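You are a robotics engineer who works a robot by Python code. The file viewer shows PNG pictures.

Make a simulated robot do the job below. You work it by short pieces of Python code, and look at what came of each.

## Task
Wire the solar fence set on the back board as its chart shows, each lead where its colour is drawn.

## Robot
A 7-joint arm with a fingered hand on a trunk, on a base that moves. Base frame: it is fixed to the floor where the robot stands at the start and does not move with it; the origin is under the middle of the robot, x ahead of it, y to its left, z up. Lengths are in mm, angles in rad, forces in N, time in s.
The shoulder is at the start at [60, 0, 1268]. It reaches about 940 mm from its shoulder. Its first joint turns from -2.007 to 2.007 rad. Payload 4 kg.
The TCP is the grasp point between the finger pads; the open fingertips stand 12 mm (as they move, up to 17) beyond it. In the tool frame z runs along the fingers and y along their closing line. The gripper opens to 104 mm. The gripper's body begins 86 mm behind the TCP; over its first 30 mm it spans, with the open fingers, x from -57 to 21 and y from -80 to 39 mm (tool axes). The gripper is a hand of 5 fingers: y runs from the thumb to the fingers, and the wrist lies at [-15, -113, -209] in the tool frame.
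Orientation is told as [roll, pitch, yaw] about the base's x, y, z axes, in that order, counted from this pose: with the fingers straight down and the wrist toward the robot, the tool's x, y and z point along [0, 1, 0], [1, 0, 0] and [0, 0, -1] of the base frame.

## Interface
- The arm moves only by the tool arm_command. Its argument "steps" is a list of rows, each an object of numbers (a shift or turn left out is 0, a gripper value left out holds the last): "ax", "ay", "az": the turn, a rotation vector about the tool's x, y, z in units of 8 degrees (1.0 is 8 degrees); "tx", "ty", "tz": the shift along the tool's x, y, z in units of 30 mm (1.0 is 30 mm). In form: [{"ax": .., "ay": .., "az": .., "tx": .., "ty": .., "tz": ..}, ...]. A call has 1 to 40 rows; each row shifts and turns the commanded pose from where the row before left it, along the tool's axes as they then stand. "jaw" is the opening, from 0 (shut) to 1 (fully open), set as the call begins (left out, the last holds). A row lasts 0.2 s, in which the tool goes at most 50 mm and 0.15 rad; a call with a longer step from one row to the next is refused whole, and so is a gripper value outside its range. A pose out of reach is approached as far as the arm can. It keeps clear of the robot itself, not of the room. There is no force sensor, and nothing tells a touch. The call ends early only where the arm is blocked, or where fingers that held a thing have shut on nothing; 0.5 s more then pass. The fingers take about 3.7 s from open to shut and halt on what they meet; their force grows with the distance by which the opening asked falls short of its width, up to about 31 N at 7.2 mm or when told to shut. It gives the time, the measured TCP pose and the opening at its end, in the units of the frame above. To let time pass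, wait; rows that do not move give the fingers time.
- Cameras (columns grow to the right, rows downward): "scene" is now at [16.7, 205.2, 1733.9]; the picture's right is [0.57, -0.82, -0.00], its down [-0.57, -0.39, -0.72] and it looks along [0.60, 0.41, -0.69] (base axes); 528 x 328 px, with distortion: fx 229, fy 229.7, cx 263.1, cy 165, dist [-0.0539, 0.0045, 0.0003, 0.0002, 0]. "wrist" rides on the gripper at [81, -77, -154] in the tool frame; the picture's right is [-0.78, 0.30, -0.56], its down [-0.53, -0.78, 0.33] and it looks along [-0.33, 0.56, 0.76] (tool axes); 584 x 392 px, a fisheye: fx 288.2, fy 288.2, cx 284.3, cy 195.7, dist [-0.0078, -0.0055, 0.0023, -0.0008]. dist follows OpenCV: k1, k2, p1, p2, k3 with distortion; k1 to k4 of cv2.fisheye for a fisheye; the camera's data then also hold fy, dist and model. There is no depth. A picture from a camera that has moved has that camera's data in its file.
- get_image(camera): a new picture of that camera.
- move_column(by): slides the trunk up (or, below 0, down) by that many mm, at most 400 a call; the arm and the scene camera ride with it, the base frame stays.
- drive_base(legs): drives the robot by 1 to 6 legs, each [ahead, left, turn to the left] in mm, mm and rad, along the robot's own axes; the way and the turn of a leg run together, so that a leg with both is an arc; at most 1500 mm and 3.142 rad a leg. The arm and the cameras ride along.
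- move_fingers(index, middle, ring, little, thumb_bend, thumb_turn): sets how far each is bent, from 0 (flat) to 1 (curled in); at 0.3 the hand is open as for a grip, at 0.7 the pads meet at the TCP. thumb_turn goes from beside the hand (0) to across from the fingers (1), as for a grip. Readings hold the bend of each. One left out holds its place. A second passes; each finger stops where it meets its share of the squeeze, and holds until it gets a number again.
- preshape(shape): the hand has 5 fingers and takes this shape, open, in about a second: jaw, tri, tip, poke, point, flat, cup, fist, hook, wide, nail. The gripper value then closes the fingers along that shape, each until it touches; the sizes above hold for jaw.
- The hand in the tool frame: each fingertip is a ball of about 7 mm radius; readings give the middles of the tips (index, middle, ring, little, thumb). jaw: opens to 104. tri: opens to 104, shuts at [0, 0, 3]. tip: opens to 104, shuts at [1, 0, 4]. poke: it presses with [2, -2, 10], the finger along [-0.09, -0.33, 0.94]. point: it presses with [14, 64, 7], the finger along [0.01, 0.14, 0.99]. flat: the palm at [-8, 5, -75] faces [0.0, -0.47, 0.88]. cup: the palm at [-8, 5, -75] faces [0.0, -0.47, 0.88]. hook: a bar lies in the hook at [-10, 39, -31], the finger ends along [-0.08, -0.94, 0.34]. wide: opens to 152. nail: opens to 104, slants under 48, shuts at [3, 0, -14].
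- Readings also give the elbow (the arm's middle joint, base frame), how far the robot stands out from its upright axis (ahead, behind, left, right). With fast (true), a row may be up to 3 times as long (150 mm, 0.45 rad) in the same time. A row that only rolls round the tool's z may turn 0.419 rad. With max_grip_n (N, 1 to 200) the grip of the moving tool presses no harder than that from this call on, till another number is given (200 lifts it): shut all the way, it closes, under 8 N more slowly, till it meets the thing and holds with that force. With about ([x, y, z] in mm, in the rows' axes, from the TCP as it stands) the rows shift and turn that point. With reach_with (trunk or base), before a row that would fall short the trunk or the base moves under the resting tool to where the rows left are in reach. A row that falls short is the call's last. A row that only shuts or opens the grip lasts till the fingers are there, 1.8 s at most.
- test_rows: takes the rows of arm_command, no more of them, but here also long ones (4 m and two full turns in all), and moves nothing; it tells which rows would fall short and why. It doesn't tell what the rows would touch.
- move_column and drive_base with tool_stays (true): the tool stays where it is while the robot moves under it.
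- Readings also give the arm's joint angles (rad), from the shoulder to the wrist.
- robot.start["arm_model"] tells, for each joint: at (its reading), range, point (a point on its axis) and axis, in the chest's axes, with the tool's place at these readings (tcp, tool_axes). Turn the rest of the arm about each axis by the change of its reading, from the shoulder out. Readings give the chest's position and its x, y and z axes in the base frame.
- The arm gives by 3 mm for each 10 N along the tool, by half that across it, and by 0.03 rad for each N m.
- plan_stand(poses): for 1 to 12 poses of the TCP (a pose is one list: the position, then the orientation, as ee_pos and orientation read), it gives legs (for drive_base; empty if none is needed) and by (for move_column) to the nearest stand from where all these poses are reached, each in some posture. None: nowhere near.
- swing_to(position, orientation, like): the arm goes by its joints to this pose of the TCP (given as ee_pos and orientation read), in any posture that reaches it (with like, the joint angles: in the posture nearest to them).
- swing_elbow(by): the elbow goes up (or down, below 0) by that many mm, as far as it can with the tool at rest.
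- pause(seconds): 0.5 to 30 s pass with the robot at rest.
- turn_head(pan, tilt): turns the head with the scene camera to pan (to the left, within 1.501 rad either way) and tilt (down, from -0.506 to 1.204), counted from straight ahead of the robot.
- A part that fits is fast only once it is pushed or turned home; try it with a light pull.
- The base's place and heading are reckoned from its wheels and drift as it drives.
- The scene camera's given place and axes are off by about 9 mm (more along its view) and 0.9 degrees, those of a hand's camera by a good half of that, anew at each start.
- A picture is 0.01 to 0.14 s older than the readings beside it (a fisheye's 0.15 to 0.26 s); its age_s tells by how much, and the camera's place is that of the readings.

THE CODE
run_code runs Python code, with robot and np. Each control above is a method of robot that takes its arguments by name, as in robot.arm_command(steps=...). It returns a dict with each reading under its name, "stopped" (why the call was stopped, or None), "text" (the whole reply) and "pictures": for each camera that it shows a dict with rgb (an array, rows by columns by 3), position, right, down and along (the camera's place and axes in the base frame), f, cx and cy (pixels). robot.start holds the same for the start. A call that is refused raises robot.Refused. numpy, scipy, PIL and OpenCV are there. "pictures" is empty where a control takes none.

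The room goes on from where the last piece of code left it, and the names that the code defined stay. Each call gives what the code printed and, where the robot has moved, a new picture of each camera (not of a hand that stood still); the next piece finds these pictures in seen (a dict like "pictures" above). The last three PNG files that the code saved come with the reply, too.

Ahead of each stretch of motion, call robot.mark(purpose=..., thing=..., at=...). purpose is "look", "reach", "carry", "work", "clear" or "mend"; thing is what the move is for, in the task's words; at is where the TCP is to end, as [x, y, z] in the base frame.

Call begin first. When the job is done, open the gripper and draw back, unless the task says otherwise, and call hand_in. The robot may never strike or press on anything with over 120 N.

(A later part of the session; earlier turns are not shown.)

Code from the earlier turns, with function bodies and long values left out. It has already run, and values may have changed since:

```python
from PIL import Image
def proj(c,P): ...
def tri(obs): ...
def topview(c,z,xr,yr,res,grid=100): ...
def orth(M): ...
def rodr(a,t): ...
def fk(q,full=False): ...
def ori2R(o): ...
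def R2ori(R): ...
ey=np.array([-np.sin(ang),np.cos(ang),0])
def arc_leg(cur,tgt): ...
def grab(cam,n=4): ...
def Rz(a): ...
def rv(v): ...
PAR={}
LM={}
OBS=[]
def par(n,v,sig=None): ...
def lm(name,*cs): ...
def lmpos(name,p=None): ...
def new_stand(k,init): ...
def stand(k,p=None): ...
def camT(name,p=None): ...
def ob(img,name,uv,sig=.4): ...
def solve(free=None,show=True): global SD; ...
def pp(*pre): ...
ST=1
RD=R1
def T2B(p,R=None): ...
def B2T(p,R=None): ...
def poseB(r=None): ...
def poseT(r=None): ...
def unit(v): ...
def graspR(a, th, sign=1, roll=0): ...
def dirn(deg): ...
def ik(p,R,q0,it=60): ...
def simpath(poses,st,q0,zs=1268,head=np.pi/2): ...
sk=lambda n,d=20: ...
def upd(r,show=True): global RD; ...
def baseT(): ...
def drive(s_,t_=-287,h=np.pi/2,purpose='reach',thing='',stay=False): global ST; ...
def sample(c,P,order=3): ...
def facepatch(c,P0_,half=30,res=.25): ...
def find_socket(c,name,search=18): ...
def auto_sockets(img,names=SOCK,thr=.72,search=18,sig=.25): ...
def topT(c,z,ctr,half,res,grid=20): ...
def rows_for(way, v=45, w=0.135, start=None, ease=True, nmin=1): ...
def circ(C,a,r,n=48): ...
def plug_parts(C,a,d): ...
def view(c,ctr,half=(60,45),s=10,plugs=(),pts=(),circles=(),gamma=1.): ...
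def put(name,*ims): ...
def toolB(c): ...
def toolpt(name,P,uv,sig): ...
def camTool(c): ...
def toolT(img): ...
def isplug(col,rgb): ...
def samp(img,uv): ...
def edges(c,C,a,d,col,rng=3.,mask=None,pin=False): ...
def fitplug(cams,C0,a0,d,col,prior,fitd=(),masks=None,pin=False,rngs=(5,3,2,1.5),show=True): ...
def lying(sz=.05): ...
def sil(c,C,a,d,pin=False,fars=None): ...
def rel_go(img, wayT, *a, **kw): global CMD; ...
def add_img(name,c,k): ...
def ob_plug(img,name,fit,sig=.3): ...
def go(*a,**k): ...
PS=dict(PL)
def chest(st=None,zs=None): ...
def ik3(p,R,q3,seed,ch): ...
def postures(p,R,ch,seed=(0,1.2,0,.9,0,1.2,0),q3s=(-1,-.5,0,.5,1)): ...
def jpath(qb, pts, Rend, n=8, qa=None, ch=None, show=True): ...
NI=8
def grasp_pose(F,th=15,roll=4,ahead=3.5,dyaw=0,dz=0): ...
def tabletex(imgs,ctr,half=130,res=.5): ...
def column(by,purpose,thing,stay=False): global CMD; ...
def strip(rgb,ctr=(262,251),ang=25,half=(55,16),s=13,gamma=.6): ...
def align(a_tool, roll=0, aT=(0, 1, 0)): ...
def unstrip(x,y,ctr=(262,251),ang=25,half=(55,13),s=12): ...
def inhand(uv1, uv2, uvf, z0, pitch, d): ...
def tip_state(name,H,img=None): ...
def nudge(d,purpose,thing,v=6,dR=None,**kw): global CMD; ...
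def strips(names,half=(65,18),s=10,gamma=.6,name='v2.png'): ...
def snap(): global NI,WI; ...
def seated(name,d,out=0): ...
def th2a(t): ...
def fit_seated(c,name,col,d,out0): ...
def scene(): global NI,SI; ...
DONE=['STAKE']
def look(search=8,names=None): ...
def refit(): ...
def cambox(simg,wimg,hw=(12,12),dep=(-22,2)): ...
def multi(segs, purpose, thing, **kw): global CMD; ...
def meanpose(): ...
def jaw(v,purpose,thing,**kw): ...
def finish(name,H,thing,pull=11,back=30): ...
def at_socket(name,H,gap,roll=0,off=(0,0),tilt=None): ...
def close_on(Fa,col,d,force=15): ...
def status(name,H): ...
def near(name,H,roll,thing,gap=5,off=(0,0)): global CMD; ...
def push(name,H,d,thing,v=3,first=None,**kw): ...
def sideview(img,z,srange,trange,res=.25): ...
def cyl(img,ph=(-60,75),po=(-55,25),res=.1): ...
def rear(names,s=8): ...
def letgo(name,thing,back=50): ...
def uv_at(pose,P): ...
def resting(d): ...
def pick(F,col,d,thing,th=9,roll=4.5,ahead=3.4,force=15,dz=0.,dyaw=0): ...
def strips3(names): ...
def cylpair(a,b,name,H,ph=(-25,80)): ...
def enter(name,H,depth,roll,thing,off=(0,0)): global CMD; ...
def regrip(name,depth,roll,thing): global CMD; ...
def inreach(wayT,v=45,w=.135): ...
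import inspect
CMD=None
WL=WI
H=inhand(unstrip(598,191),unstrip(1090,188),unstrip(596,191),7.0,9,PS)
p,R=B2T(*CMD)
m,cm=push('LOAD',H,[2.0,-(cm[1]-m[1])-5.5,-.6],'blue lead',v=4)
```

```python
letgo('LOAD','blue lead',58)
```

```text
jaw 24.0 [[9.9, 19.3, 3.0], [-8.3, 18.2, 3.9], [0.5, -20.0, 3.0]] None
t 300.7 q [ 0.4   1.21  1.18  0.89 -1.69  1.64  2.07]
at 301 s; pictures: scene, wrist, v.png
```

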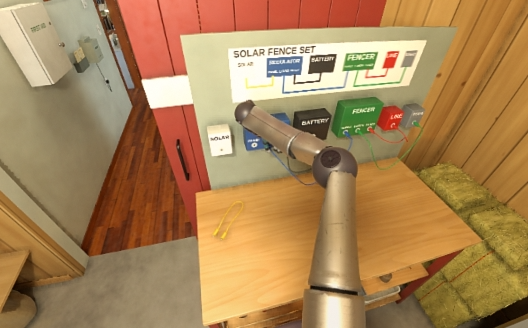

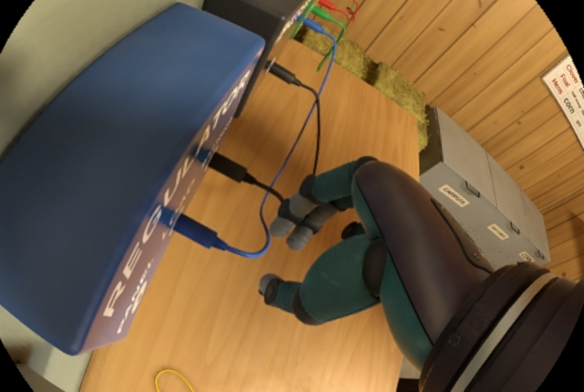

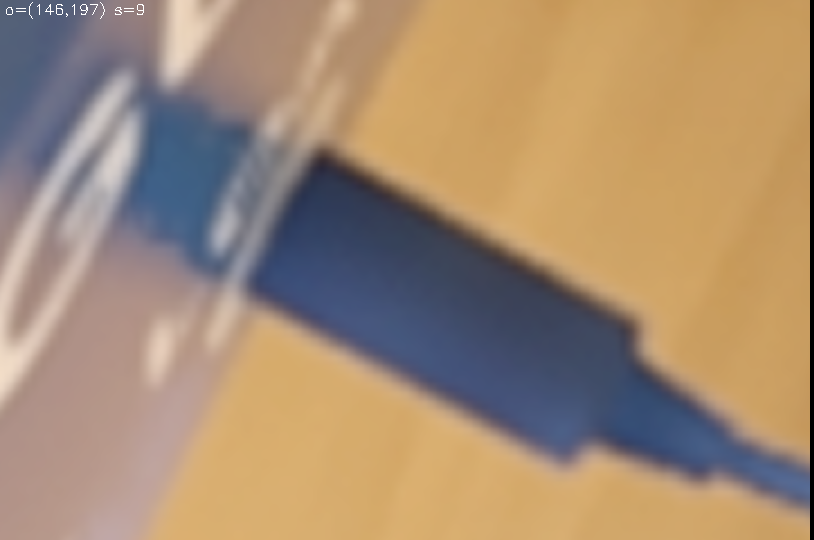

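```python
DONE.append('LOAD')
cS=scene()
put('t1.png',np.hstack([topT(cS,PAR['Ztab']+7,(140,390),(120,120),.4,50),topT(camT(WL),PAR['Ztab']+7,(140,390),(120,120),.4,50)]))
Y1=(np.array([77,337,PAR['Ztab']+7]),dirn(232),PS);Y2=(np.array([108,313,PAR['Ztab']+7]),dirn(232),PS)
for bs in (90,120,150,256):
    ch=chest((bs,-279),1273);print('base',bs)
    for nm in ('SOLAR','PANEL'):
        best=[ik3(*at_socket(nm,H,-18,1),q3,[.1,1.3,q3,.4,-1.5,1.5,1.8],ch) for q3 in(.5,1.)]
        print('  ',nm,[(b[0].round(2),round(b[1],1)) for b in best])
    for Y in(Y1,Y2):
        pg,Rg=grasp_pose(Y,8,4,3)
        for q3 in(.3,.7,1.1):
            print('   ',[(b[0].round(2).tolist(),round(b[1],1)) for b in[ik3(pg,Rg,q3,sd,ch) for sd in([1,1.3,q3,1.5,-2.5,-.5,1],[1,1.3,q3,1.5,.5,.5,-2])]])
```

```text
S143 ['PANEL 0.92 (0.6,-0.1)']
base 90
   SOLAR [(array([-0.02,  1.36,  0.5 ,  0.16, -1.14,  1.55,  1.75]), np.float64(0.0)), (array([ 0.01,  1.39,  1.  ,  0.16, -1.63,  1.59,  1.76]), np.float64(0.0))]
   PANEL [(array([ 0.15,  1.42,  0.5 ,  0.03, -1.11,  1.46,  1.53]), np.float64(2.6)), (array([ 0.15,  1.42,  1.  ,  0.03, -1.61,  1.46,  1.53]), np.float64(2.6))]
    [([0.41, 1.34, 0.3, 1.25, -2.33, -0.6, 1.23], np.float64(0.0)), ([0.41, 1.34, 0.3, 1.25, 0.82, 0.6, -1.91], np.float64(0.0))]
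    [([0.64, 1.47, 0.7, 1.25, -3.08, -0.49, 1.68], np.float64(0.0)), ([0.64, 1.47, 0.7, 1.25, 0.06, 0.49, -1.46], np.float64(0.0))]
    [([0.82, 1.69, 1.1, 1.25, -3.93, -0.6, 2.2], np.float64(0.0)), ([0.82, 1.69, 1.1, 1.25, -0.79, 0.6, -0.94], np.float64(0.0))]
    [([0.49, 1.32, 0.3, 1.32, -2.32, -0.61, 1.15], np.float64(0.0)), ([0.49, 1.32, 0.3, 1.32, 0.82, 0.61, -1.99], np.float64(0.0))]
    [([0.73, 1.45, 0.7, 1.32, -3.08, -0.5, 1.63], np.float64(0.0)), ([0.73, 1.45, 0.7, 1.32, 0.06, 0.5, -1.52], np.float64(0.0))]
    [([0.92, 1.69, 1.1, 1.32, -3.95, -0.61, 2.17], np.float64(0.0)), ([0.92, 1.69, 1.1, 1.32, -0.81, 0.61, -0.97], np.float64(0.0))]
base 120
   SOLAR [(array([-0.1 ,  1.42,  0.5 ,  0.03, -1.15,  1.6 ,  1.73]), np.float64(0.2)), (array([-0.09,  1.42,  1.  ,  0.03, -1.64,  1.61,  1.73]), np.float64(0.2))]
   PANEL [(array([ 0.11,  1.41,  0.5 ,  0.06, -1.12,  1.48,  1.58]), np.float64(0.0)), (array([ 0.12,  1.42,  1.  ,  0.06, -1.61,  1.49,  1.58]), np.float64(0.0))]
    [([0.36, 1.33, 0.3, 1.28, -2.27, -0.56, 1.22], np.float64(0.0)), ([0.36, 1.33, 0.3, 1.28, 0.87, 0.56, -1.93], np.float64(0.0))]
    [([0.59, 1.46, 0.7, 1.28, -3.07, -0.44, 1.71], np.float64(0.0)), ([0.59, 1.46, 0.7, 1.28, 0.08, 0.44, -1.43], np.float64(0.0))]
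    [([0.77, 1.69, 1.1, 1.28, -3.98, -0.55, 2.29], np.float64(0.0)), ([0.77, 1.69, 1.1, 1.28, -0.84, 0.55, -0.85], np.float64(0.0))]
    [([0.44, 1.31, 0.3, 1.36, -2.26, -0.57, 1.13], np.float64(0.0)), ([0.44, 1.31, 0.3, 1.36, 0.88, 0.57, -2.01], np.float64(0.0))]
    [([0.69, 1.44, 0.7, 1.36, -3.07, -0.44, 1.65], np.float64(0.0)), ([0.69, 1.44, 0.7, 1.36, 0.08, 0.44, -1.49], np.float64(0.0))]
    [([0.88, 1.69, 1.1, 1.36, -4.01, -0.57, 2.26], np.float64(0.0)), ([0.88, 1.69, 1.1, 1.36, -0.87, 0.57, -0.88], np.float64(0.0))]
base 150
   SOLAR [(array([-0.14,  1.42,  0.5 ,  0.03, -1.15,  1.62,  1.76]), np.float64(3.1)), (array([-0.13,  1.42,  1.  ,  0.03, -1.65,  1.63,  1.76]), np.float64(3.1))]
   PANEL [(array([ 0.1 ,  1.36,  0.5 ,  0.17, -1.12,  1.48,  1.66]), np.float64(0.0)), (array([ 0.13,  1.38,  1.  ,  0.17, -1.62,  1.52,  1.67]), np.float64(0.0))]
    [([0.3, 1.33, 0.3, 1.3, -2.22, -0.52, 1.21], np.float64(0.0)), ([0.3, 1.33, 0.3, 1.3, 0.93, 0.52, -1.94], np.float64(0.0))]
    [([0.54, 1.46, 0.7, 1.3, -3.06, -0.39, 1.74], np.float64(0.0)), ([0.54, 1.46, 0.7, 1.3, 0.08, 0.39, -1.4], np.float64(0.0))]
    [([0.73, 1.69, 1.1, 1.3, -4.04, -0.51, 2.38], np.float64(0.0)), ([0.73, 1.69, 1.1, 1.3, -0.9, 0.51, -0.76], np.float64(0.0))]
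    [([0.38, 1.3, 0.3, 1.38, -2.19, -0.53, 1.11], np.float64(0.0)), ([0.38, 1.3, 0.3, 1.38, 0.95, 0.53, -2.03], np.float64(0.0))]
    [([0.64, 1.44, 0.7, 1.38, -3.05, -0.38, 1.68], np.float64(0.0)), ([0.64, 1.44, 0.7, 1.38, 0.09, 0.38, -1.47], np.float64(0.0))]
    [([0.84, 1.69, 1.1, 1.38, -4.07, -0.52, 2.36], np.float64(0.0)), ([0.84, 1.69, 1.1, 1.38, -0.93, 0.52, -0.78], np.float64(0.0))]
base 256
   SOLAR [(array([-0.29,  1.42,  0.5 ,  0.03, -1.16,  1.67,  1.88]), np.float64(21.1)), (array([-0.28,  1.43,  1.  ,  0.03, -1.65,  1.68,  1.89]), np.float64(21.1))]
   PANEL [(array([-0.08,  1.41,  0.5 ,  0.06, -1.14,  1.6 ,  1.73]), np.float64(0.0)), (array([-0.07,  1.42,  1.  ,  0.06, -1.64,  1.61,  1.74]), np.float64(0.0))]
    [([0.1, 1.33, 0.3, 1.3, -2.05, -0.41, 1.21], np.float64(0.0)), ([0.1, 1.33, 0.3, 1.3, 1.09, 0.41, -1.93], np.float64(0.0))]
    [([0.34, 1.46, 0.7, 1.3, -3.08, -0.25, 1.92], np.float64(0.0)), ([0.34, 1.46, 0.7, 1.3, 0.06, 0.25, -1.23], np.float64(0.0))]
    [([0.52, 1.69, 1.1, 1.3, -1.11, 0.42, -0.41], np.float64(0.0)), ([0.52, 1.69, 1.1, 1.3, -1.11, 0.42, -0.41], np.float64(0.0))]
    [([0.17, 1.29, 0.3, 1.41, -1.95, -0.41, 1.05], np.float64(0.0)), ([0.17, 1.29, 0.3, 1.41, 1.19, 0.41, -2.09], np.float64(0.0))]
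    [([0.43, 1.43, 0.7, 1.41, -3.02, -0.22, 1.8], np.float64(0.0)), ([0.43, 1.43, 0.7, 1.41, 0.12, 0.22, -1.34], np.float64(0.0))]
    [([0.64, 1.69, 1.1, 1.41, -4.33, -0.41, 2.75], np.float64(0.0)), ([0.64, 1.69, 1.1, 1.41, -1.19, 0.41, -0.39], np.float64(0.0))]
at 301 s; pictures: t1.png
```

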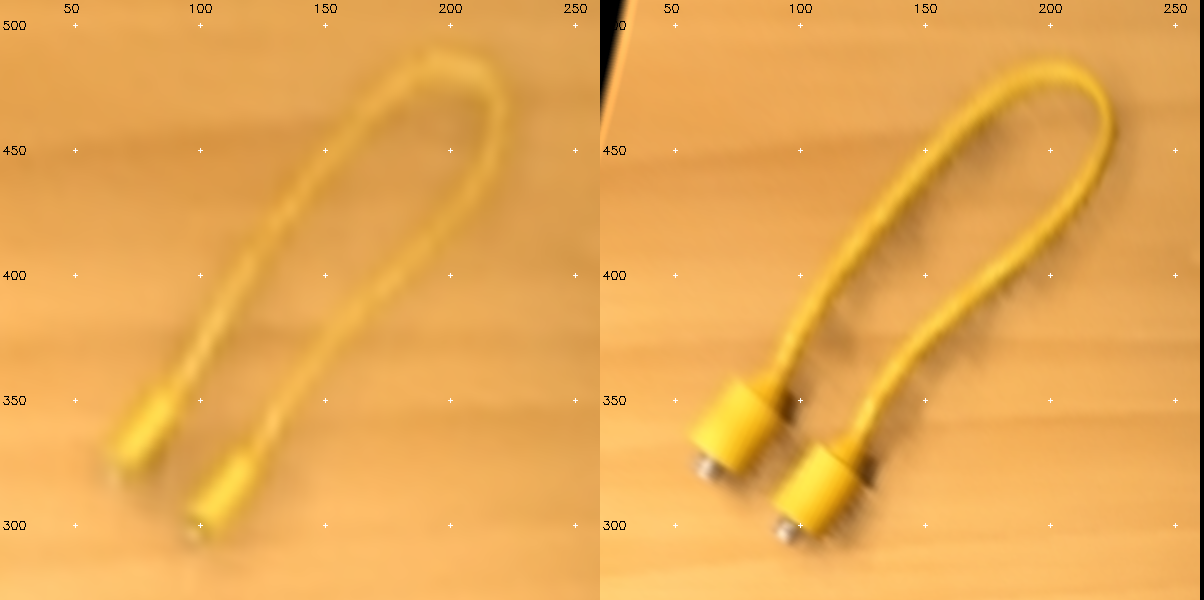

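```python
Y1=(np.array([75,337,PAR['Ztab']+7]),dirn(233),PS);Y2=(np.array([107.5,314,PAR['Ztab']+7]),dirn(233),PS)
for zs in(1273,1343):
    ch=chest((120,-279),zs)
    for nm in ('SOLAR','PANEL'): print(nm,ik3(*at_socket(nm,H,-18,1),1.,[.1,1.3,1,.4,-1.5,1.5,1.8],ch))
    for q3 in(.9,1.1,1.3):
        q,e=ik3(*grasp_pose(Y1,8,4,3),q3,[.8,1.6,q3,1.3,-.8,.5,-.8],ch);J=fk(q,True)[2];print(q.round(2),e.round(1),'elbow',(ch[1]@J[3]+ch[0]).round(0),'wrist',(ch[1]@J[5]+ch[0]).round(0))
pg,Rg=grasp_pose(Y2,8,4,3);dS=baseT()[0]-120;print(baseT())
hov=pg+[dS,0,75]
qb,e=ik3(hov,Rg,1.15,[.8,1.6,1.15,1.3,-.8,.5,-.8],chest());print(qb,e)
p,R=B2T(*CMD)
way=jpath(qb,[p,p+[-22,-75,-15],hov+[35,15,110],hov],Rg,n=8)
go(way,'reach','yellow lead',test=True)
```

```text
SOLAR (array([-0.092,  1.424,  1.   ,  0.03 , -1.645,  1.612,  1.728]), np.float64(0.15775526707998822))
PANEL (array([ 0.123,  1.416,  1.   ,  0.058, -1.615,  1.494,  1.58 ]), np.float64(9.184175091036641e-10))
[ 0.69  1.57  0.9   1.27 -0.4   0.48 -1.12] 0.0 elbow [ 342.   51. 1275.] wrist [ 205.  298. 1068.]
[ 0.77  1.69  1.1   1.27 -0.82  0.56 -0.88] 0.0 elbow [ 361.   30. 1231.] wrist [ 205.  298. 1068.]
[ 0.82  1.84  1.3   1.27 -1.15  0.69 -0.73] 0.0 elbow [ 368.   10. 1181.] wrist [ 205.  298. 1068.]
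SOLAR (array([ 0.007,  1.46 ,  1.   ,  0.265, -1.643,  1.541,  1.905]), np.float64(6.867009313404681e-12))
PANEL (array([ 0.213,  1.458,  1.   ,  0.274, -1.636,  1.419,  1.748]), np.float64(2.993944230593041e-12))
[ 0.65  1.73  0.9   1.12 -0.42  0.48 -1.22] 0.0 elbow [ 330.   54. 1286.] wrist [ 205.  298. 1068.]
[ 0.73  1.85  1.1   1.12 -0.83  0.56 -1.  ] 0.0 elbow [ 344.   31. 1247.] wrist [ 205.  298. 1068.]
[ 0.78  1.98  1.3   1.12 -1.15  0.67 -0.87] 0.0 elbow [ 347.    9. 1205.] wrist [ 205.  298. 1068.]
[ 260.242 -281.37     1.579]
[ 0.903  1.548  1.15   1.439 -0.82   0.625 -0.812] 7.155481030540046e-10
   [ 0.52  1.12  1.18  1.09 -1.58  1.51  1.71] e0 wrist [ 265.  366. 1393.] cam [ 261.  469. 1338.] elbow [ 417.   53. 1429.]
   [ 0.6   1.06  1.18  1.21 -1.47  1.39  1.35] e0 wrist [ 278.  341. 1395.] cam [ 238.  426. 1326.] elbow [ 434.   32. 1446.]
   [ 0.66  1.03  1.17  1.3  -1.36  1.26  0.99] e0 wrist [ 289.  323. 1389.] cam [ 221.  380. 1314.] elbow [ 445.   17. 1455.]
   [ 0.7   1.08  1.17  1.36 -1.26  1.13  0.63] e0 wrist [ 300.  315. 1357.] cam [ 212.  336. 1283.] elbow [ 460.   16. 1442.]
   [ 0.74  1.18  1.16  1.39 -1.15  1.01  0.27] e0 wrist [ 317.  312. 1307.] cam [ 219.  300. 1245.] elbow [ 478.   19. 1410.]
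   [ 0.78  1.28  1.16  1.41 -1.04  0.88 -0.09] e0 wrist [ 337.  306. 1258.] cam [ 239.  269. 1207.] elbow [ 497.   18. 1376.]
   [ 0.84  1.4   1.15  1.43 -0.93  0.75 -0.45] e0 wrist [ 358.  293. 1204.] cam [ 263.  241. 1162.] elbow [ 518.   10. 1335.]
   [ 0.9   1.55  1.15  1.44 -0.82  0.62 -0.81] e0 wrist [ 378.  275. 1143.] cam [ 285.  216. 1105.] elbow [ 536.   -4. 1284.]
22 every row is in reach
fingertips at the last pose, as now bent (base frame): [[709.0, 309.0, 945.0], [720.0, 321.0, 942.0], [759.0, 318.0, 997.0], [769.0, 327.0, 1001.0], [743.0, 288.0, 941.0]]
at 301 s; pictures: scene, wrist
```

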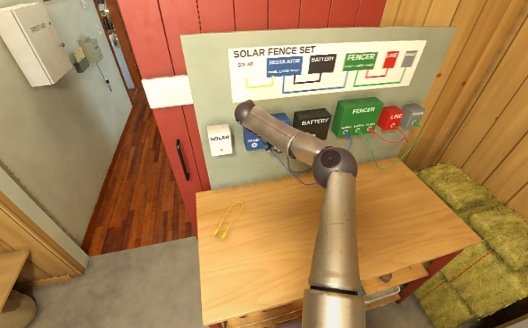

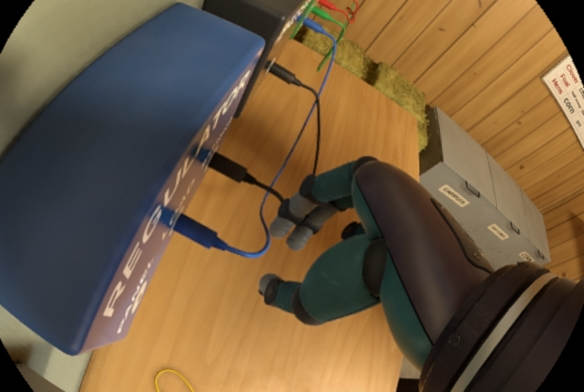

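```python
hov=pg+[dS,0,62]
qb,e=ik3(hov,Rg,1.15,qb,chest())
way=jpath(qb,[p,p+[-22,-78,-15],hov+[35,15,115],hov],Rg,n=8,show=False)
inreach(way)
go(way,'reach','yellow lead')
drive(120,-279.5,purpose='reach',thing='yellow lead');CMD=None
cS=scene();c=snap();print(baseT(),poseT()[0])
F=fitplug([c],Y2[0],Y2[1],PS,'yellow',lying())
put('v.png',view(c,proj(c,F[0])+[10,-15],(50,45),8,[F,Y1],gamma=1.))
```

```text
t 305.6 stopped None T [253.  317.3 932.7] gap 24.0 q [ 0.98  1.9   1.52  1.41 -1.37  0.92 -0.62] bend [0.61, 0.61, 0.95, 0.96, 0.61, 1.0]
  !! ["joints allow a turn about the tool's z of: [3.491, -0.175]"]
  rows 22 err [ 3.4  0.9 -0.7] [-0.32 -0.1   0.11] tips [9.9, 19.3, 3.0] [0.5, -20.0, 3.0]
t 307.3 stopped None T [122.  319.4 932. ] gap 24.0 q [ 0.98  1.9   1.52  1.41 -1.37  0.92 -0.62] bend [0.61, 0.61, 0.95, 0.96, 0.61, 1.0]
base [ 123.045 -280.572    1.561]
S144 ['SOLAR 0.90 (2.8,0.4)', 'PANEL 0.94 (2.8,-0.2)']
[ 123.594 -281.248    1.566] [120.09 318.71 932.  ]
fit [106.51 309.01 866.94] [-0.608 -0.794 -0.001] yaw -127.4 {} n [39] rms px 0.31 prior [-0.1 -0.2]
at 307 s; pictures: scene, wrist, v.png
```

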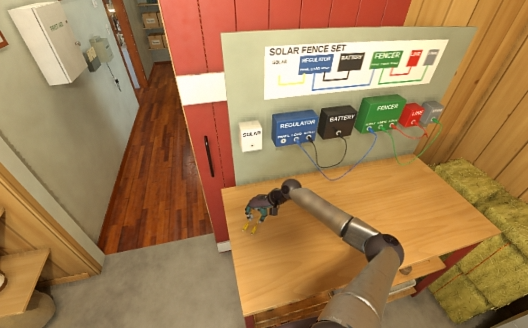

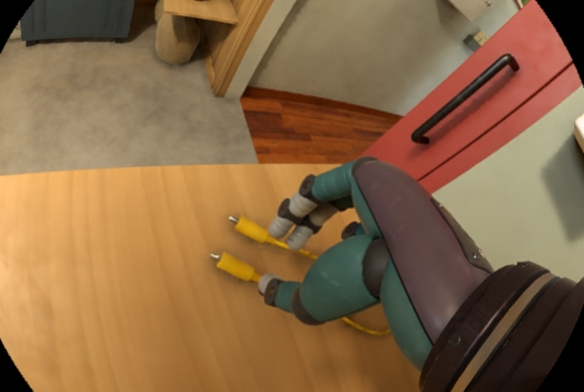

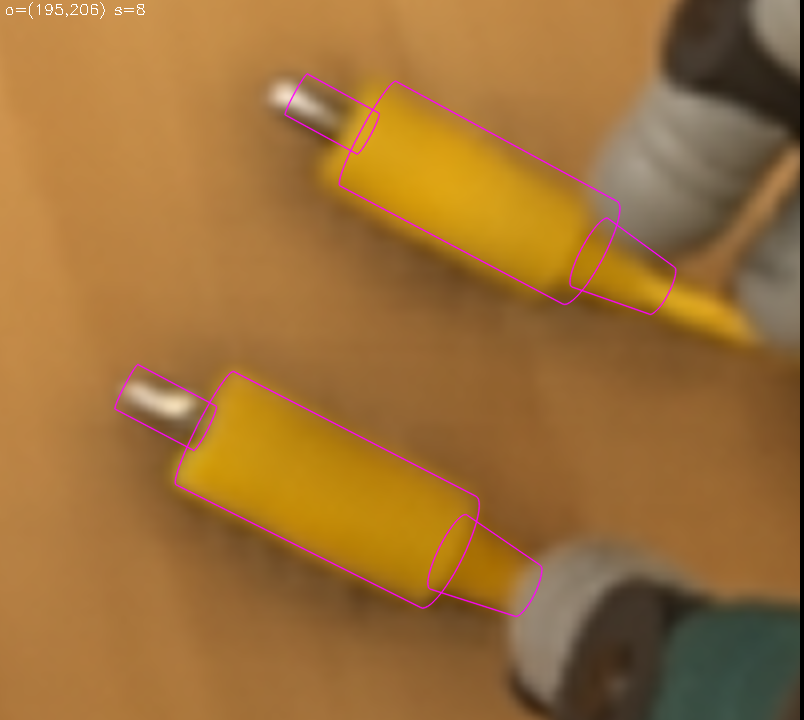

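```python
pg,Rg=grasp_pose(F,8,4,3.1)
CMD=T2B(*toolT(WI));inreach([(pg+[0,0,18],Rg),(pg,Rg)],16)
Wa,Wb=pick((F[0]+F[1]*.2,F[1]),'yellow',PS,'yellow lead',8,4,3.1,dz=-.3)
pc_,Rc_=B2T(*CMD)
go([(pc_+[0,0,14],Rc_),(pc_+[8,6,55],Rz(-.15)@Rc_)],'carry','yellow lead',v=14)
snap();WL=WI;strips3([Wa,Wb,WI]);print(RD['finger_gap'],RD['fingertips'])
```

```text
t 308.8 stopped None T [109.2 311.2 874.2] gap 24.4 q [ 0.95  1.91  1.36  1.37 -1.31  0.76 -0.69] bend [0.61, 0.61, 0.95, 0.96, 0.61, 1.0]
  !! ["joints allow a turn about the tool's z of: [0.349, 0.0]"]
  rows 5 err [ 0.9 -0.1  3.1] [ 0.09 -0.13 -0.45] tips [9.9, 19.3, 3.0] [0.5, -20.0, 3.0]
fit [106.61 309.32 866.93] [-0.61  -0.792 -0.001] yaw -127.6 {} n [39] rms px 0.35 prior [-0.2 -0. ]
 open: [107.8 311.4 873.6] [ 1.463 -0.787  6.897] [ 0.99  -0.003  0.14 ]
 gap 4.6 [[9.4, 9.1, 4.0], [-9.0, 7.6, 3.7]] [0.9, -15.0, 4.1]
 shut: [108.4 311.8 873.5] [110.7 312.7 874.3]
t 312.4 stopped None T [116.3 319.5 926.7] gap 4.0 q [ 0.99  1.78  1.35  1.5  -1.36  0.69 -0.4 ] bend [0.69, 0.69, 1.0, 1.0, 0.68, 1.0]
  !! ["joints allow a turn about the tool's z of: [0.175, -2.443]"]
  rows 6 err [-0.1  2.2  0.6] [-0.09 -0.22 -0.16] tips [9.8, 8.3, 4.1] [0.9, -15.0, 4.1]
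4.0 [[9.8, 8.3, 4.1], [-7.5, 7.8, 4.2], [-25.1, -4.6, -66.0], [-36.3, -6.5, -70.4], [0.9, -15.0, 4.1]]
at 312 s; pictures: scene, wrist, v2.png
```

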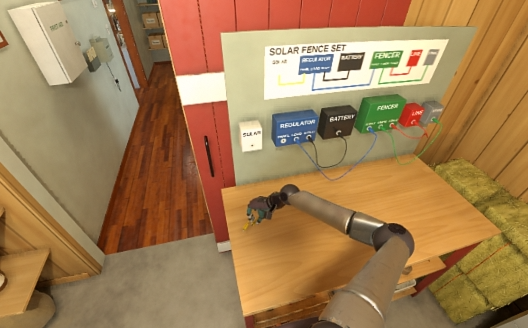

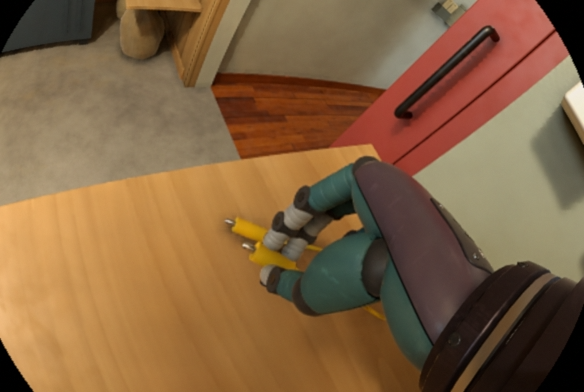

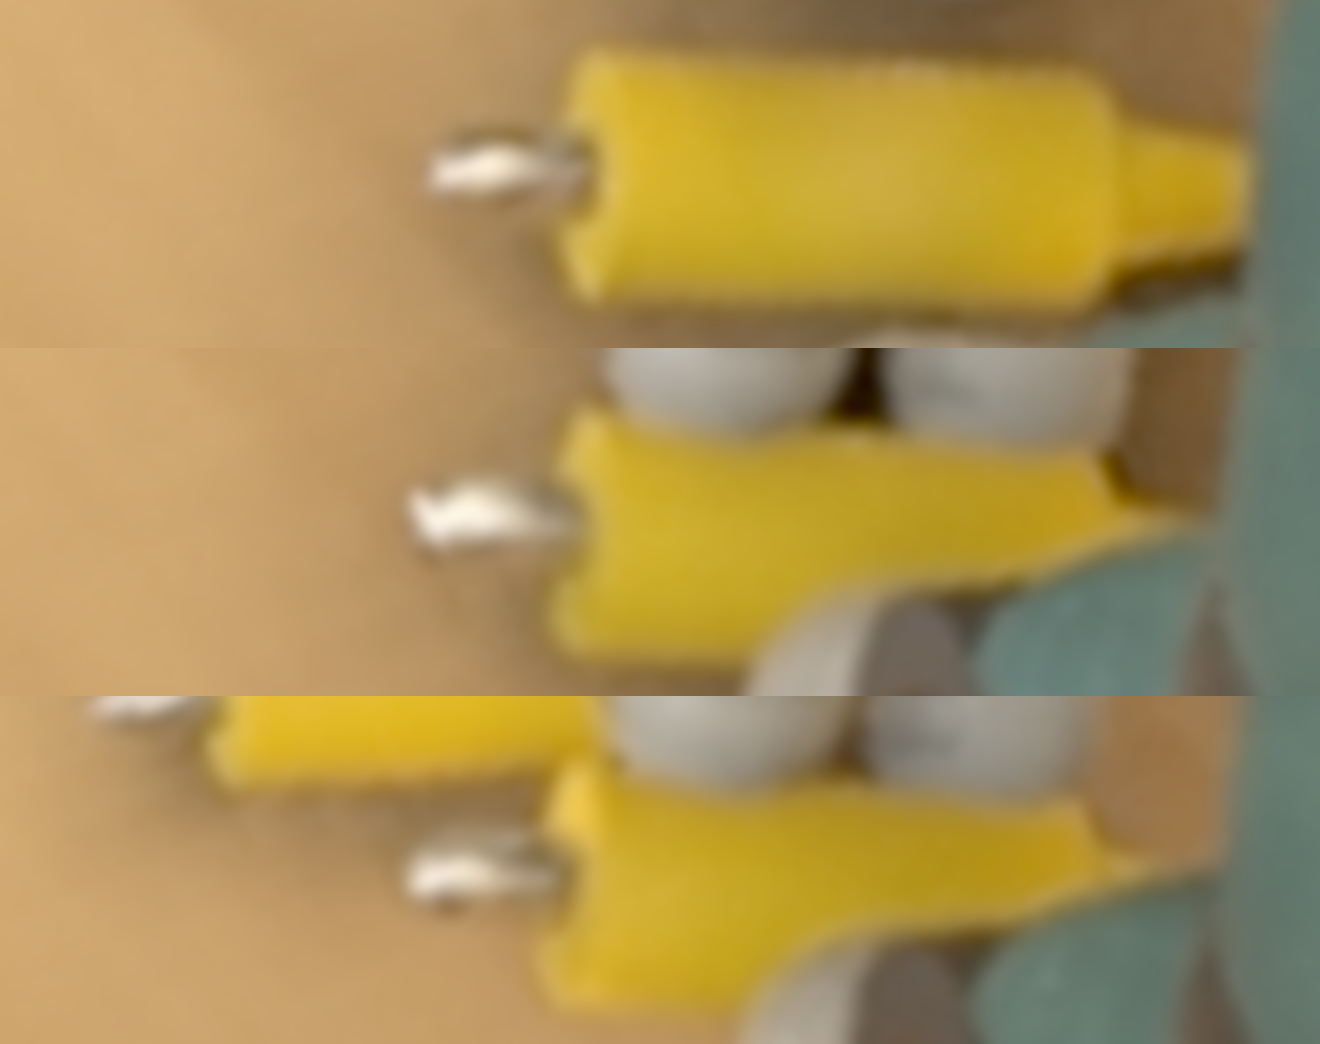

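```python
H=inhand(unstrip(571,191),unstrip(1070,219),unstrip(571,191),6.9,8.5,PS)
pb=poseB()[0]
robot.mark(purpose='carry',thing='yellow lead',at=[float(pb[0]),float(pb[1]),float(pb[2]+80)])
upd(robot.move_column(by=80));CMD=None
snap();print(RD['chest position'])
ROLL=2
pe,Re=at_socket('SOLAR',H,75,ROLL);p,R=poseT()
qb,e=ik3(pe,Re,1.2,[.3,1.3,1.2,1.,-1.7,1.6,2.1],chest());print(qb,e)
way=jpath(qb,[p,p+[22,50,85],pe],Re,n=8)
inreach(way+[at_socket('SOLAR',H,-20,ROLL)],28,.125)
strips3([WL,WI])
```

```text
in hand [ 2.31 -2.32  7.25] [0.989 0.029 0.148] tip [26.53 -1.61 10.86]
t 313.9 stopped None T [ 117.   317.9 1005.4] gap 4.5 q [ 0.99  1.78  1.35  1.5  -1.37  0.69 -0.4 ] bend [0.69, 0.69, 1.0, 1.0, 0.67, 1.0]
[527.7, -272.4, 1356.9]
[ 0.391  1.32   1.2    1.108 -1.767  1.604  2.284] 5.85204263449479e-10
   [ 0.88  1.65  1.33  1.44 -1.42  0.81 -0.07] e0 wrist [ 213.  285. 1244.] cam [ 109.  252. 1201.] elbow [ 397.   -0. 1330.]
   [ 0.79  1.55  1.31  1.39 -1.47  0.92  0.27] e0 wrist [ 190.  306. 1277.] cam [  85.  292. 1228.] elbow [ 377.   23. 1364.]
   [ 0.72  1.48  1.29  1.35 -1.52  1.03  0.6 ] e0 wrist [ 168.  322. 1304.] cam [  67.  333. 1247.] elbow [ 357.   40. 1390.]
   [ 0.66  1.42  1.27  1.31 -1.57  1.15  0.94] e0 wrist [ 147.  333. 1326.] cam [  58.  373. 1263.] elbow [ 338.   53. 1410.]
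   [ 0.6   1.37  1.26  1.27 -1.62  1.26  1.28] e0 wrist [ 126.  342. 1345.] cam [  58.  409. 1278.] elbow [ 320.   63. 1426.]
   [ 0.53  1.34  1.24  1.23 -1.67  1.38  1.61] e0 wrist [ 104.  350. 1359.] cam [  65.  439. 1294.] elbow [ 301.   72. 1437.]
   [ 0.47  1.32  1.22  1.18 -1.72  1.49  1.95] e0 wrist [  80.  359. 1368.] cam [  76.  461. 1313.] elbow [ 280.   81. 1443.]
   [ 0.39  1.32  1.2   1.11 -1.77  1.6   2.28] e0 wrist [  56.  370. 1372.] cam [  88.  475. 1335.] elbow [ 257.   92. 1444.]
at 314 s; pictures: scene, wrist, v2.png
```

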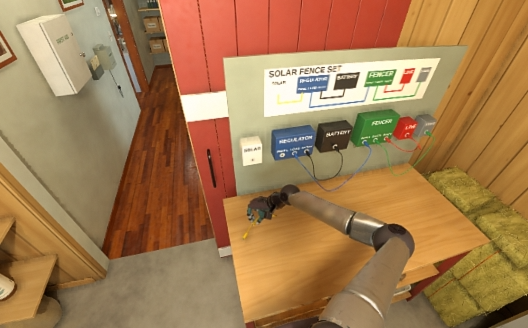

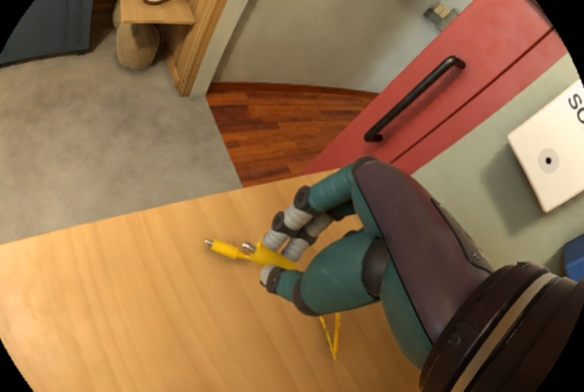

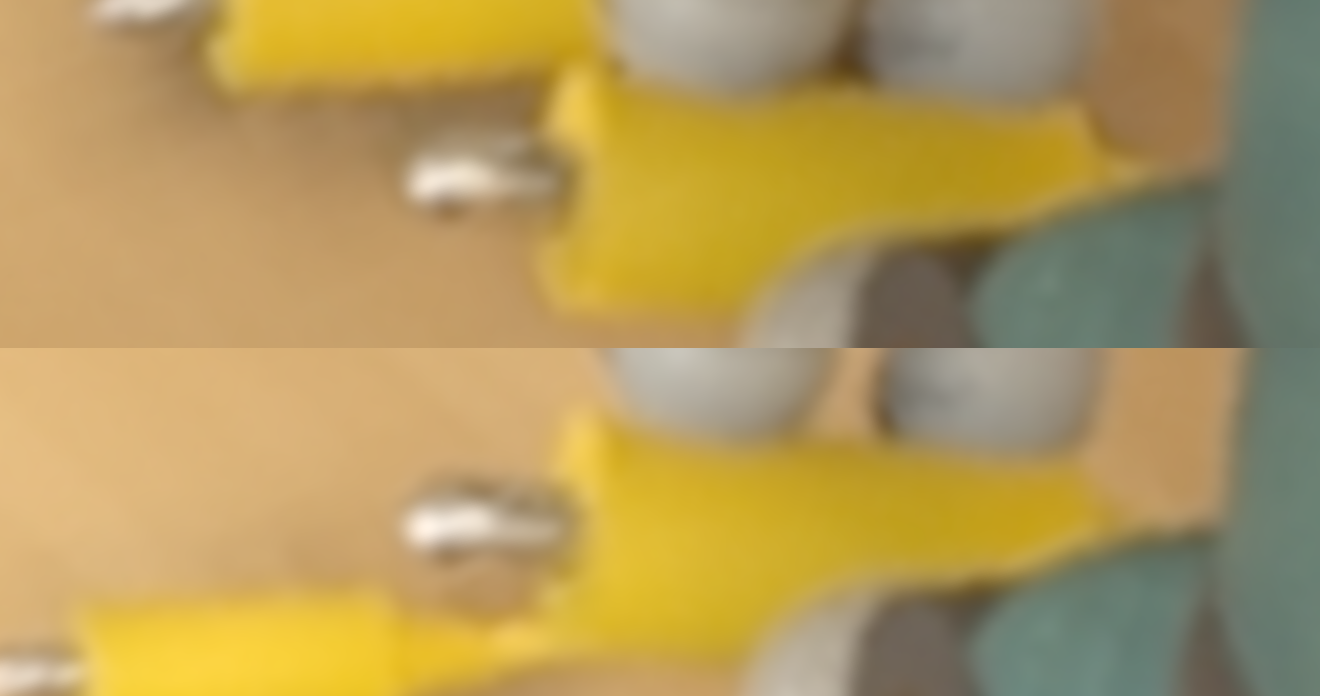

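```python
WV=WI
auto_sockets(WV,['SOLAR'],thr=.6,search=10)
go(way,'carry','yellow lead',v=28,w=.125)
c=snap();auto_sockets(WI,['PANEL'],thr=.7,search=8)
print(find_socket(c,'SOLAR',8));WS=WI
strips3([WV,WI]);put('v.png',np.hstack([view(k,proj(k,lmpos('SOLAR')),(30,30),10,circles=[(lmpos('SOLAR'),ey,12),(lmpos('SOLAR'),ey,3)],gamma=1.3) for k in(camT(WV),c)]));print(RD['finger_gap'],RD['fingertips'])
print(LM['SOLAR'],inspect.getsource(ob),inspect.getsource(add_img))
```

```text
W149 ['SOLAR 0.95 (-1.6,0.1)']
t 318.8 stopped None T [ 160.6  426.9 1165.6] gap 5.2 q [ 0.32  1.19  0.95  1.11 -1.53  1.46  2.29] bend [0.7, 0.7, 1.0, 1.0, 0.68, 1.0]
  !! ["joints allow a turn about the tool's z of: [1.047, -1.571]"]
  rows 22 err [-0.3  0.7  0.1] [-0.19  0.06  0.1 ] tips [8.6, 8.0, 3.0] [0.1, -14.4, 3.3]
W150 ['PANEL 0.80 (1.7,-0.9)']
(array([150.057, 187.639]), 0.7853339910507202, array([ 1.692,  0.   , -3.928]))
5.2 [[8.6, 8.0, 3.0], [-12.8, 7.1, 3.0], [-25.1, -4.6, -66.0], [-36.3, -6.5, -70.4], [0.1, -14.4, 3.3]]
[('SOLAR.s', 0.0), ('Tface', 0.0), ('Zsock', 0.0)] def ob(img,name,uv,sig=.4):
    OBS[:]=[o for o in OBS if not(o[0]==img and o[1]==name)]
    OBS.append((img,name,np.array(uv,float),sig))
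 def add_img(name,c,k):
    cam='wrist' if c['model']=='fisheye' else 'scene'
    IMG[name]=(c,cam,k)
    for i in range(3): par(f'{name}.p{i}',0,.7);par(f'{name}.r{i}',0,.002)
at 319 s; pictures: scene, wrist, v2.png, v.png
```

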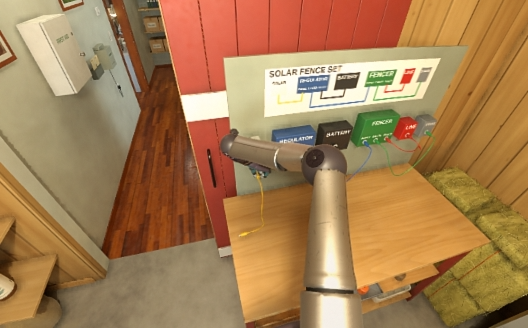

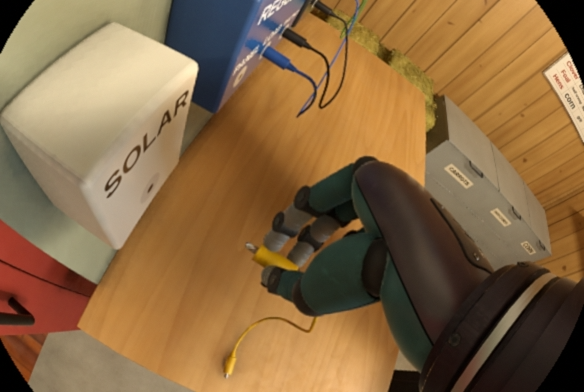

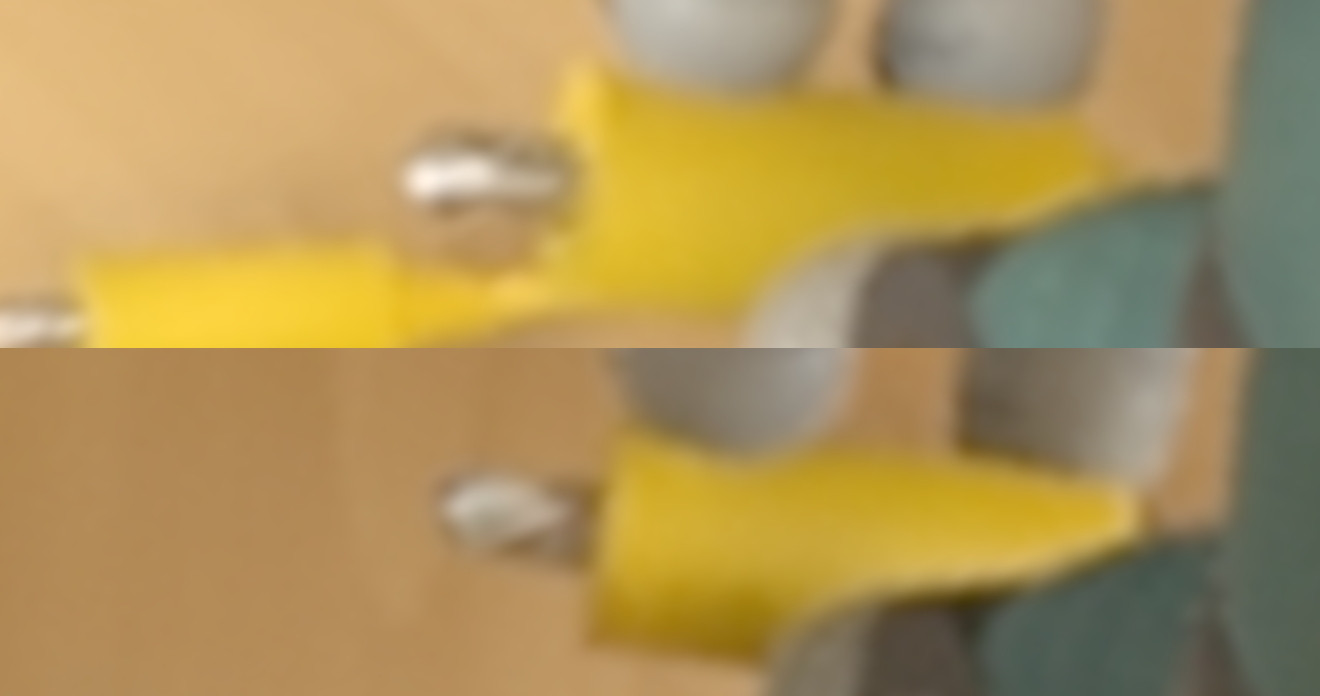

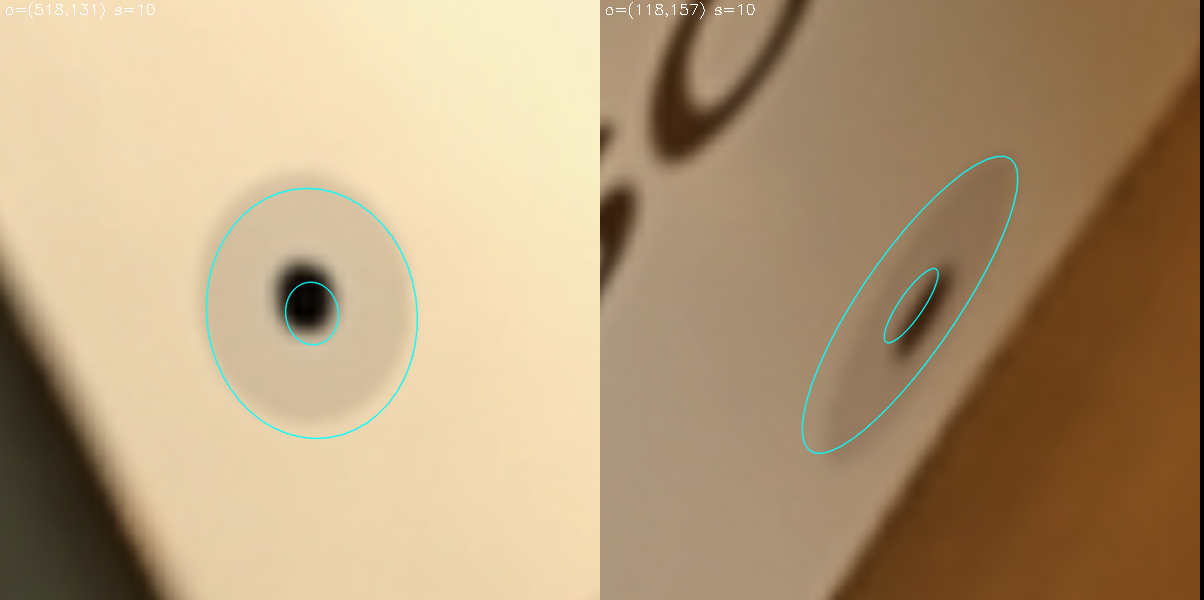

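```python
avg=np.mean([grab('wrist')['rgb'].astype(float) for _ in range(8)],0)
sa_=[grab('scene') for _ in range(6)];savg=np.mean([k['rgb'].astype(float) for k in sa_],0)
st_=strip(avg,ctr=(272,255),half=(40,20),s=15,gamma=1.).astype(float)
lo,hi=np.percentile(st_,(1,99.5));a1=np.clip((st_-lo)/(hi-lo),0,1)*255
ratio=(st_[...,2]+3)/(st_[...,1]+3);a2=np.repeat(np.clip(ratio/.8,0,1)[...,None]*255,3,2)
Image.fromarray(np.vstack([a1,a2]).astype(np.uint8)).save('v2.png')
NI+=1;SI=f'S{NI}';add_img(SI,dict(sa_[0],rgb=savg.astype(np.uint8)),ST);cS=camT(SI)
p,R=toolT(WS)
put('v.png',view(cS,proj(cS,p),(22,18),24,gamma=.8))
```

```text
at 319 s; pictures: v2.png, v.png
```

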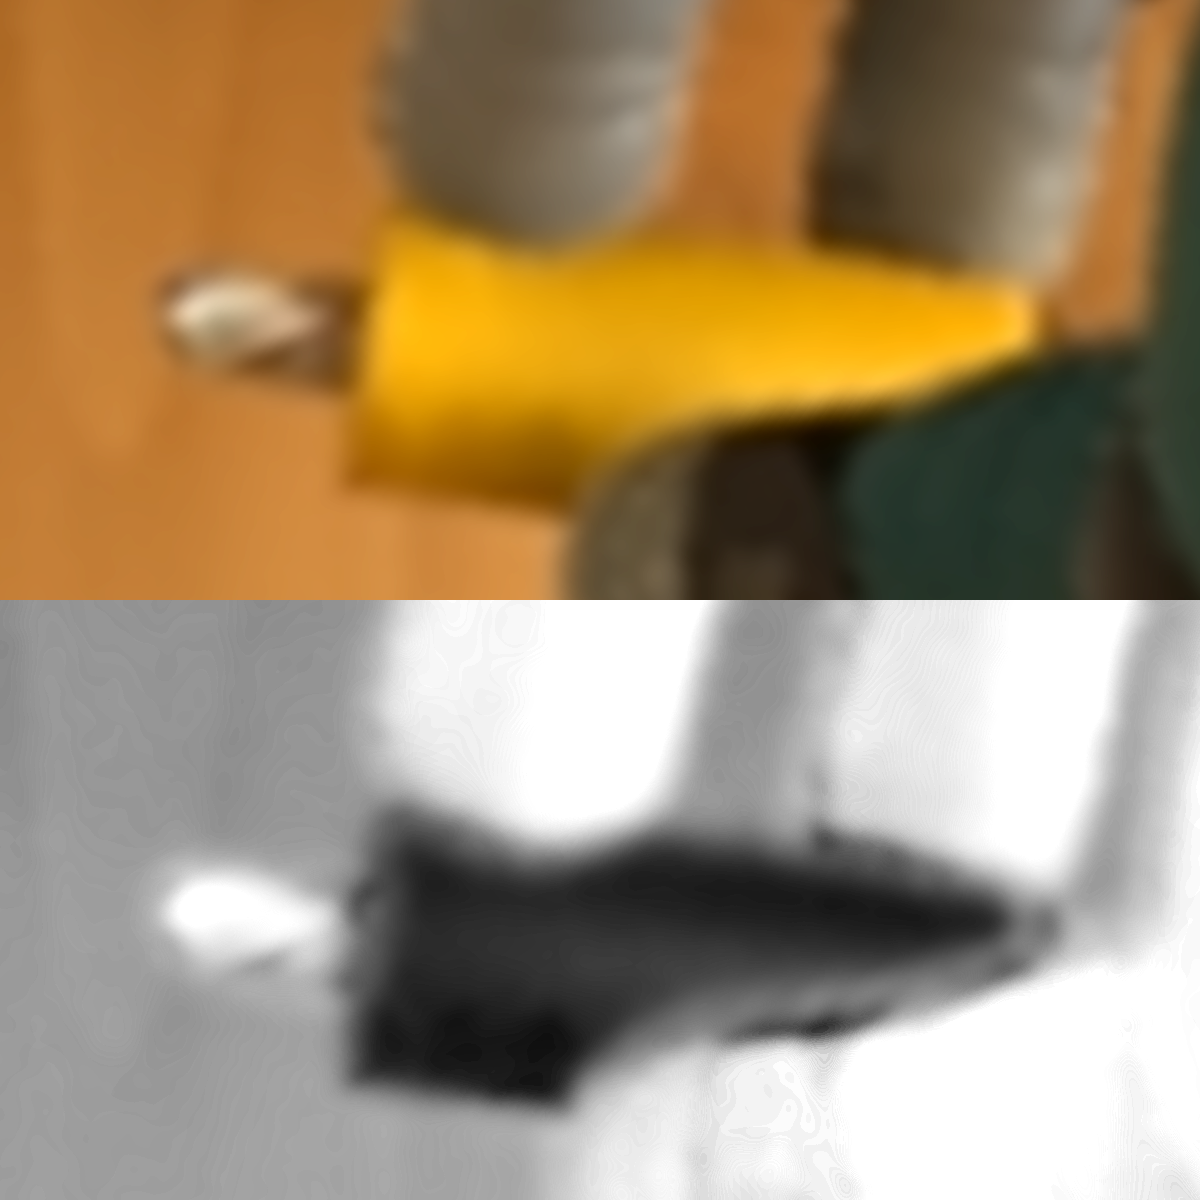

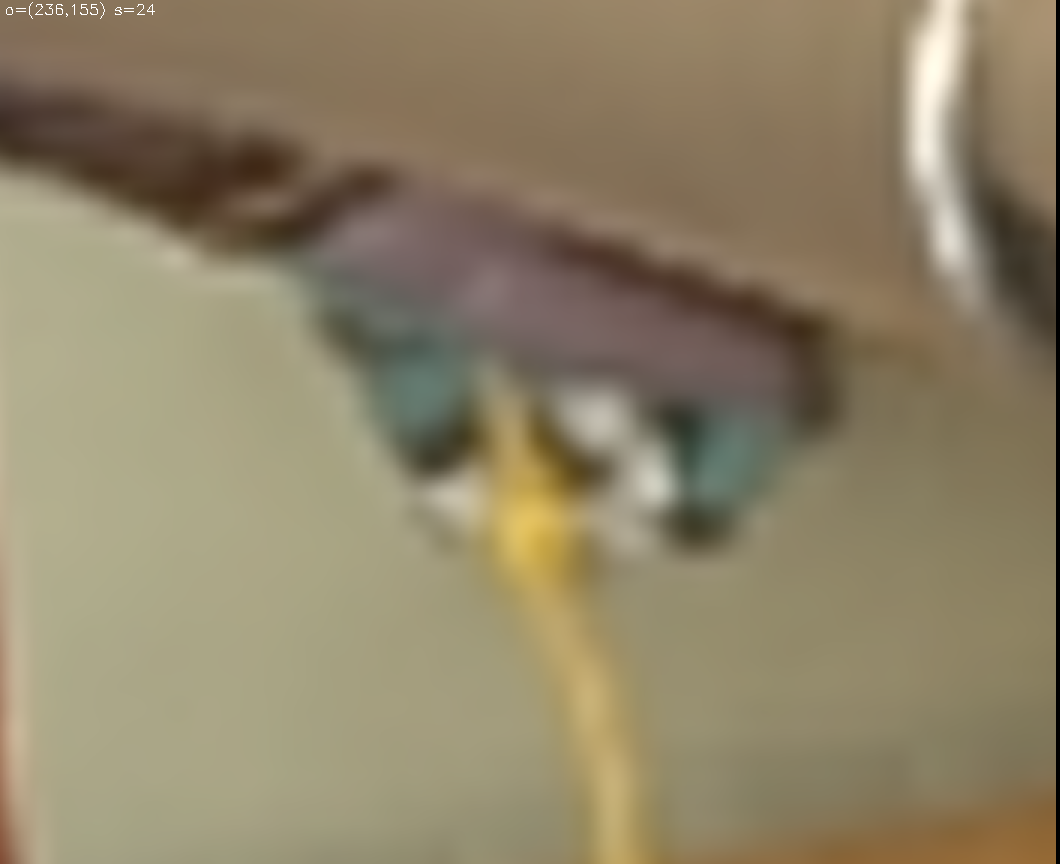

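```python
OBS[:]=[o for o in OBS if not(o[0]==WS and o[1]=='PANEL')]
ob(WS,'SOLAR',(150.1,187.65),.15);refit()
print([ (n,(proj(camT(n),lmpos('SOLAR'))-o[2]).round(2)) for n in(WV,WS) for o in OBS if o[0]==n and o[1]=='SOLAR'],baseT())
us_=lambda x,y:unstrip(x,y,ctr=(272,255),half=(40,20),s=15)
H0=H
for z0,pt_ in((5,18),(6.3,20),(7,22)):
    Hn=inhand(us_(370,345),us_(1030,429),us_(370,345),z0,pt_,PS)
    print([round(np.linalg.norm(np.cross(np.array(RD['fingertips'][i])-Hn[0],Hn[1])),1) for i in(0,1,4)])
H=inhand(us_(370,345),us_(1030,429),us_(370,345),6.2,20,PS)
put('v.png',view(camT('TC')|{'rgb':avg},(270,255),(40,25),12,[H],gamma=.9))
tip_state('SOLAR',H,WS)
CMD=T2B(*toolT(WS));inreach([at_socket('SOLAR',H,19,ROLL),at_socket('SOLAR',H,-20,ROLL)],16,.05);print(at_socket('SOLAR',H,5,ROLL))
```

```text
[('W149', array([0.03, 0.06])), ('W150', array([-0.01,  0.01]))] [ 122.854 -280.087    1.564]
in hand [ 0.84 -3.75  5.27] [0.936 0.174 0.304] tip [23.79  0.52 12.73]
[np.float64(11.4), np.float64(13.2), np.float64(10.4)]
in hand [ 0.38 -3.25  6.44] [0.923 0.188 0.336] tip [22.99  1.36 14.67]
[np.float64(11.5), np.float64(12.8), np.float64(11.1)]
in hand [ 0.15 -2.98  7.06] [0.908 0.201 0.367] tip [22.4   1.95 16.05]
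[np.float64(11.7), np.float64(12.6), np.float64(11.4)]
in hand [ 0.41 -3.29  6.35] [0.923 0.188 0.336] tip [23.02  1.32 14.58]
tip-socket [  1.48 -75.65  -4.76] axis [ 0.15   0.974 -0.169]
(array([ 162.193,  497.607, 1164.556]), array([[-0.165,  0.982, -0.097],
       [ 0.91 ,  0.189,  0.368],
       [ 0.38 , -0.028, -0.925]]))
at 319 s; pictures: scene, wrist, v.png
```

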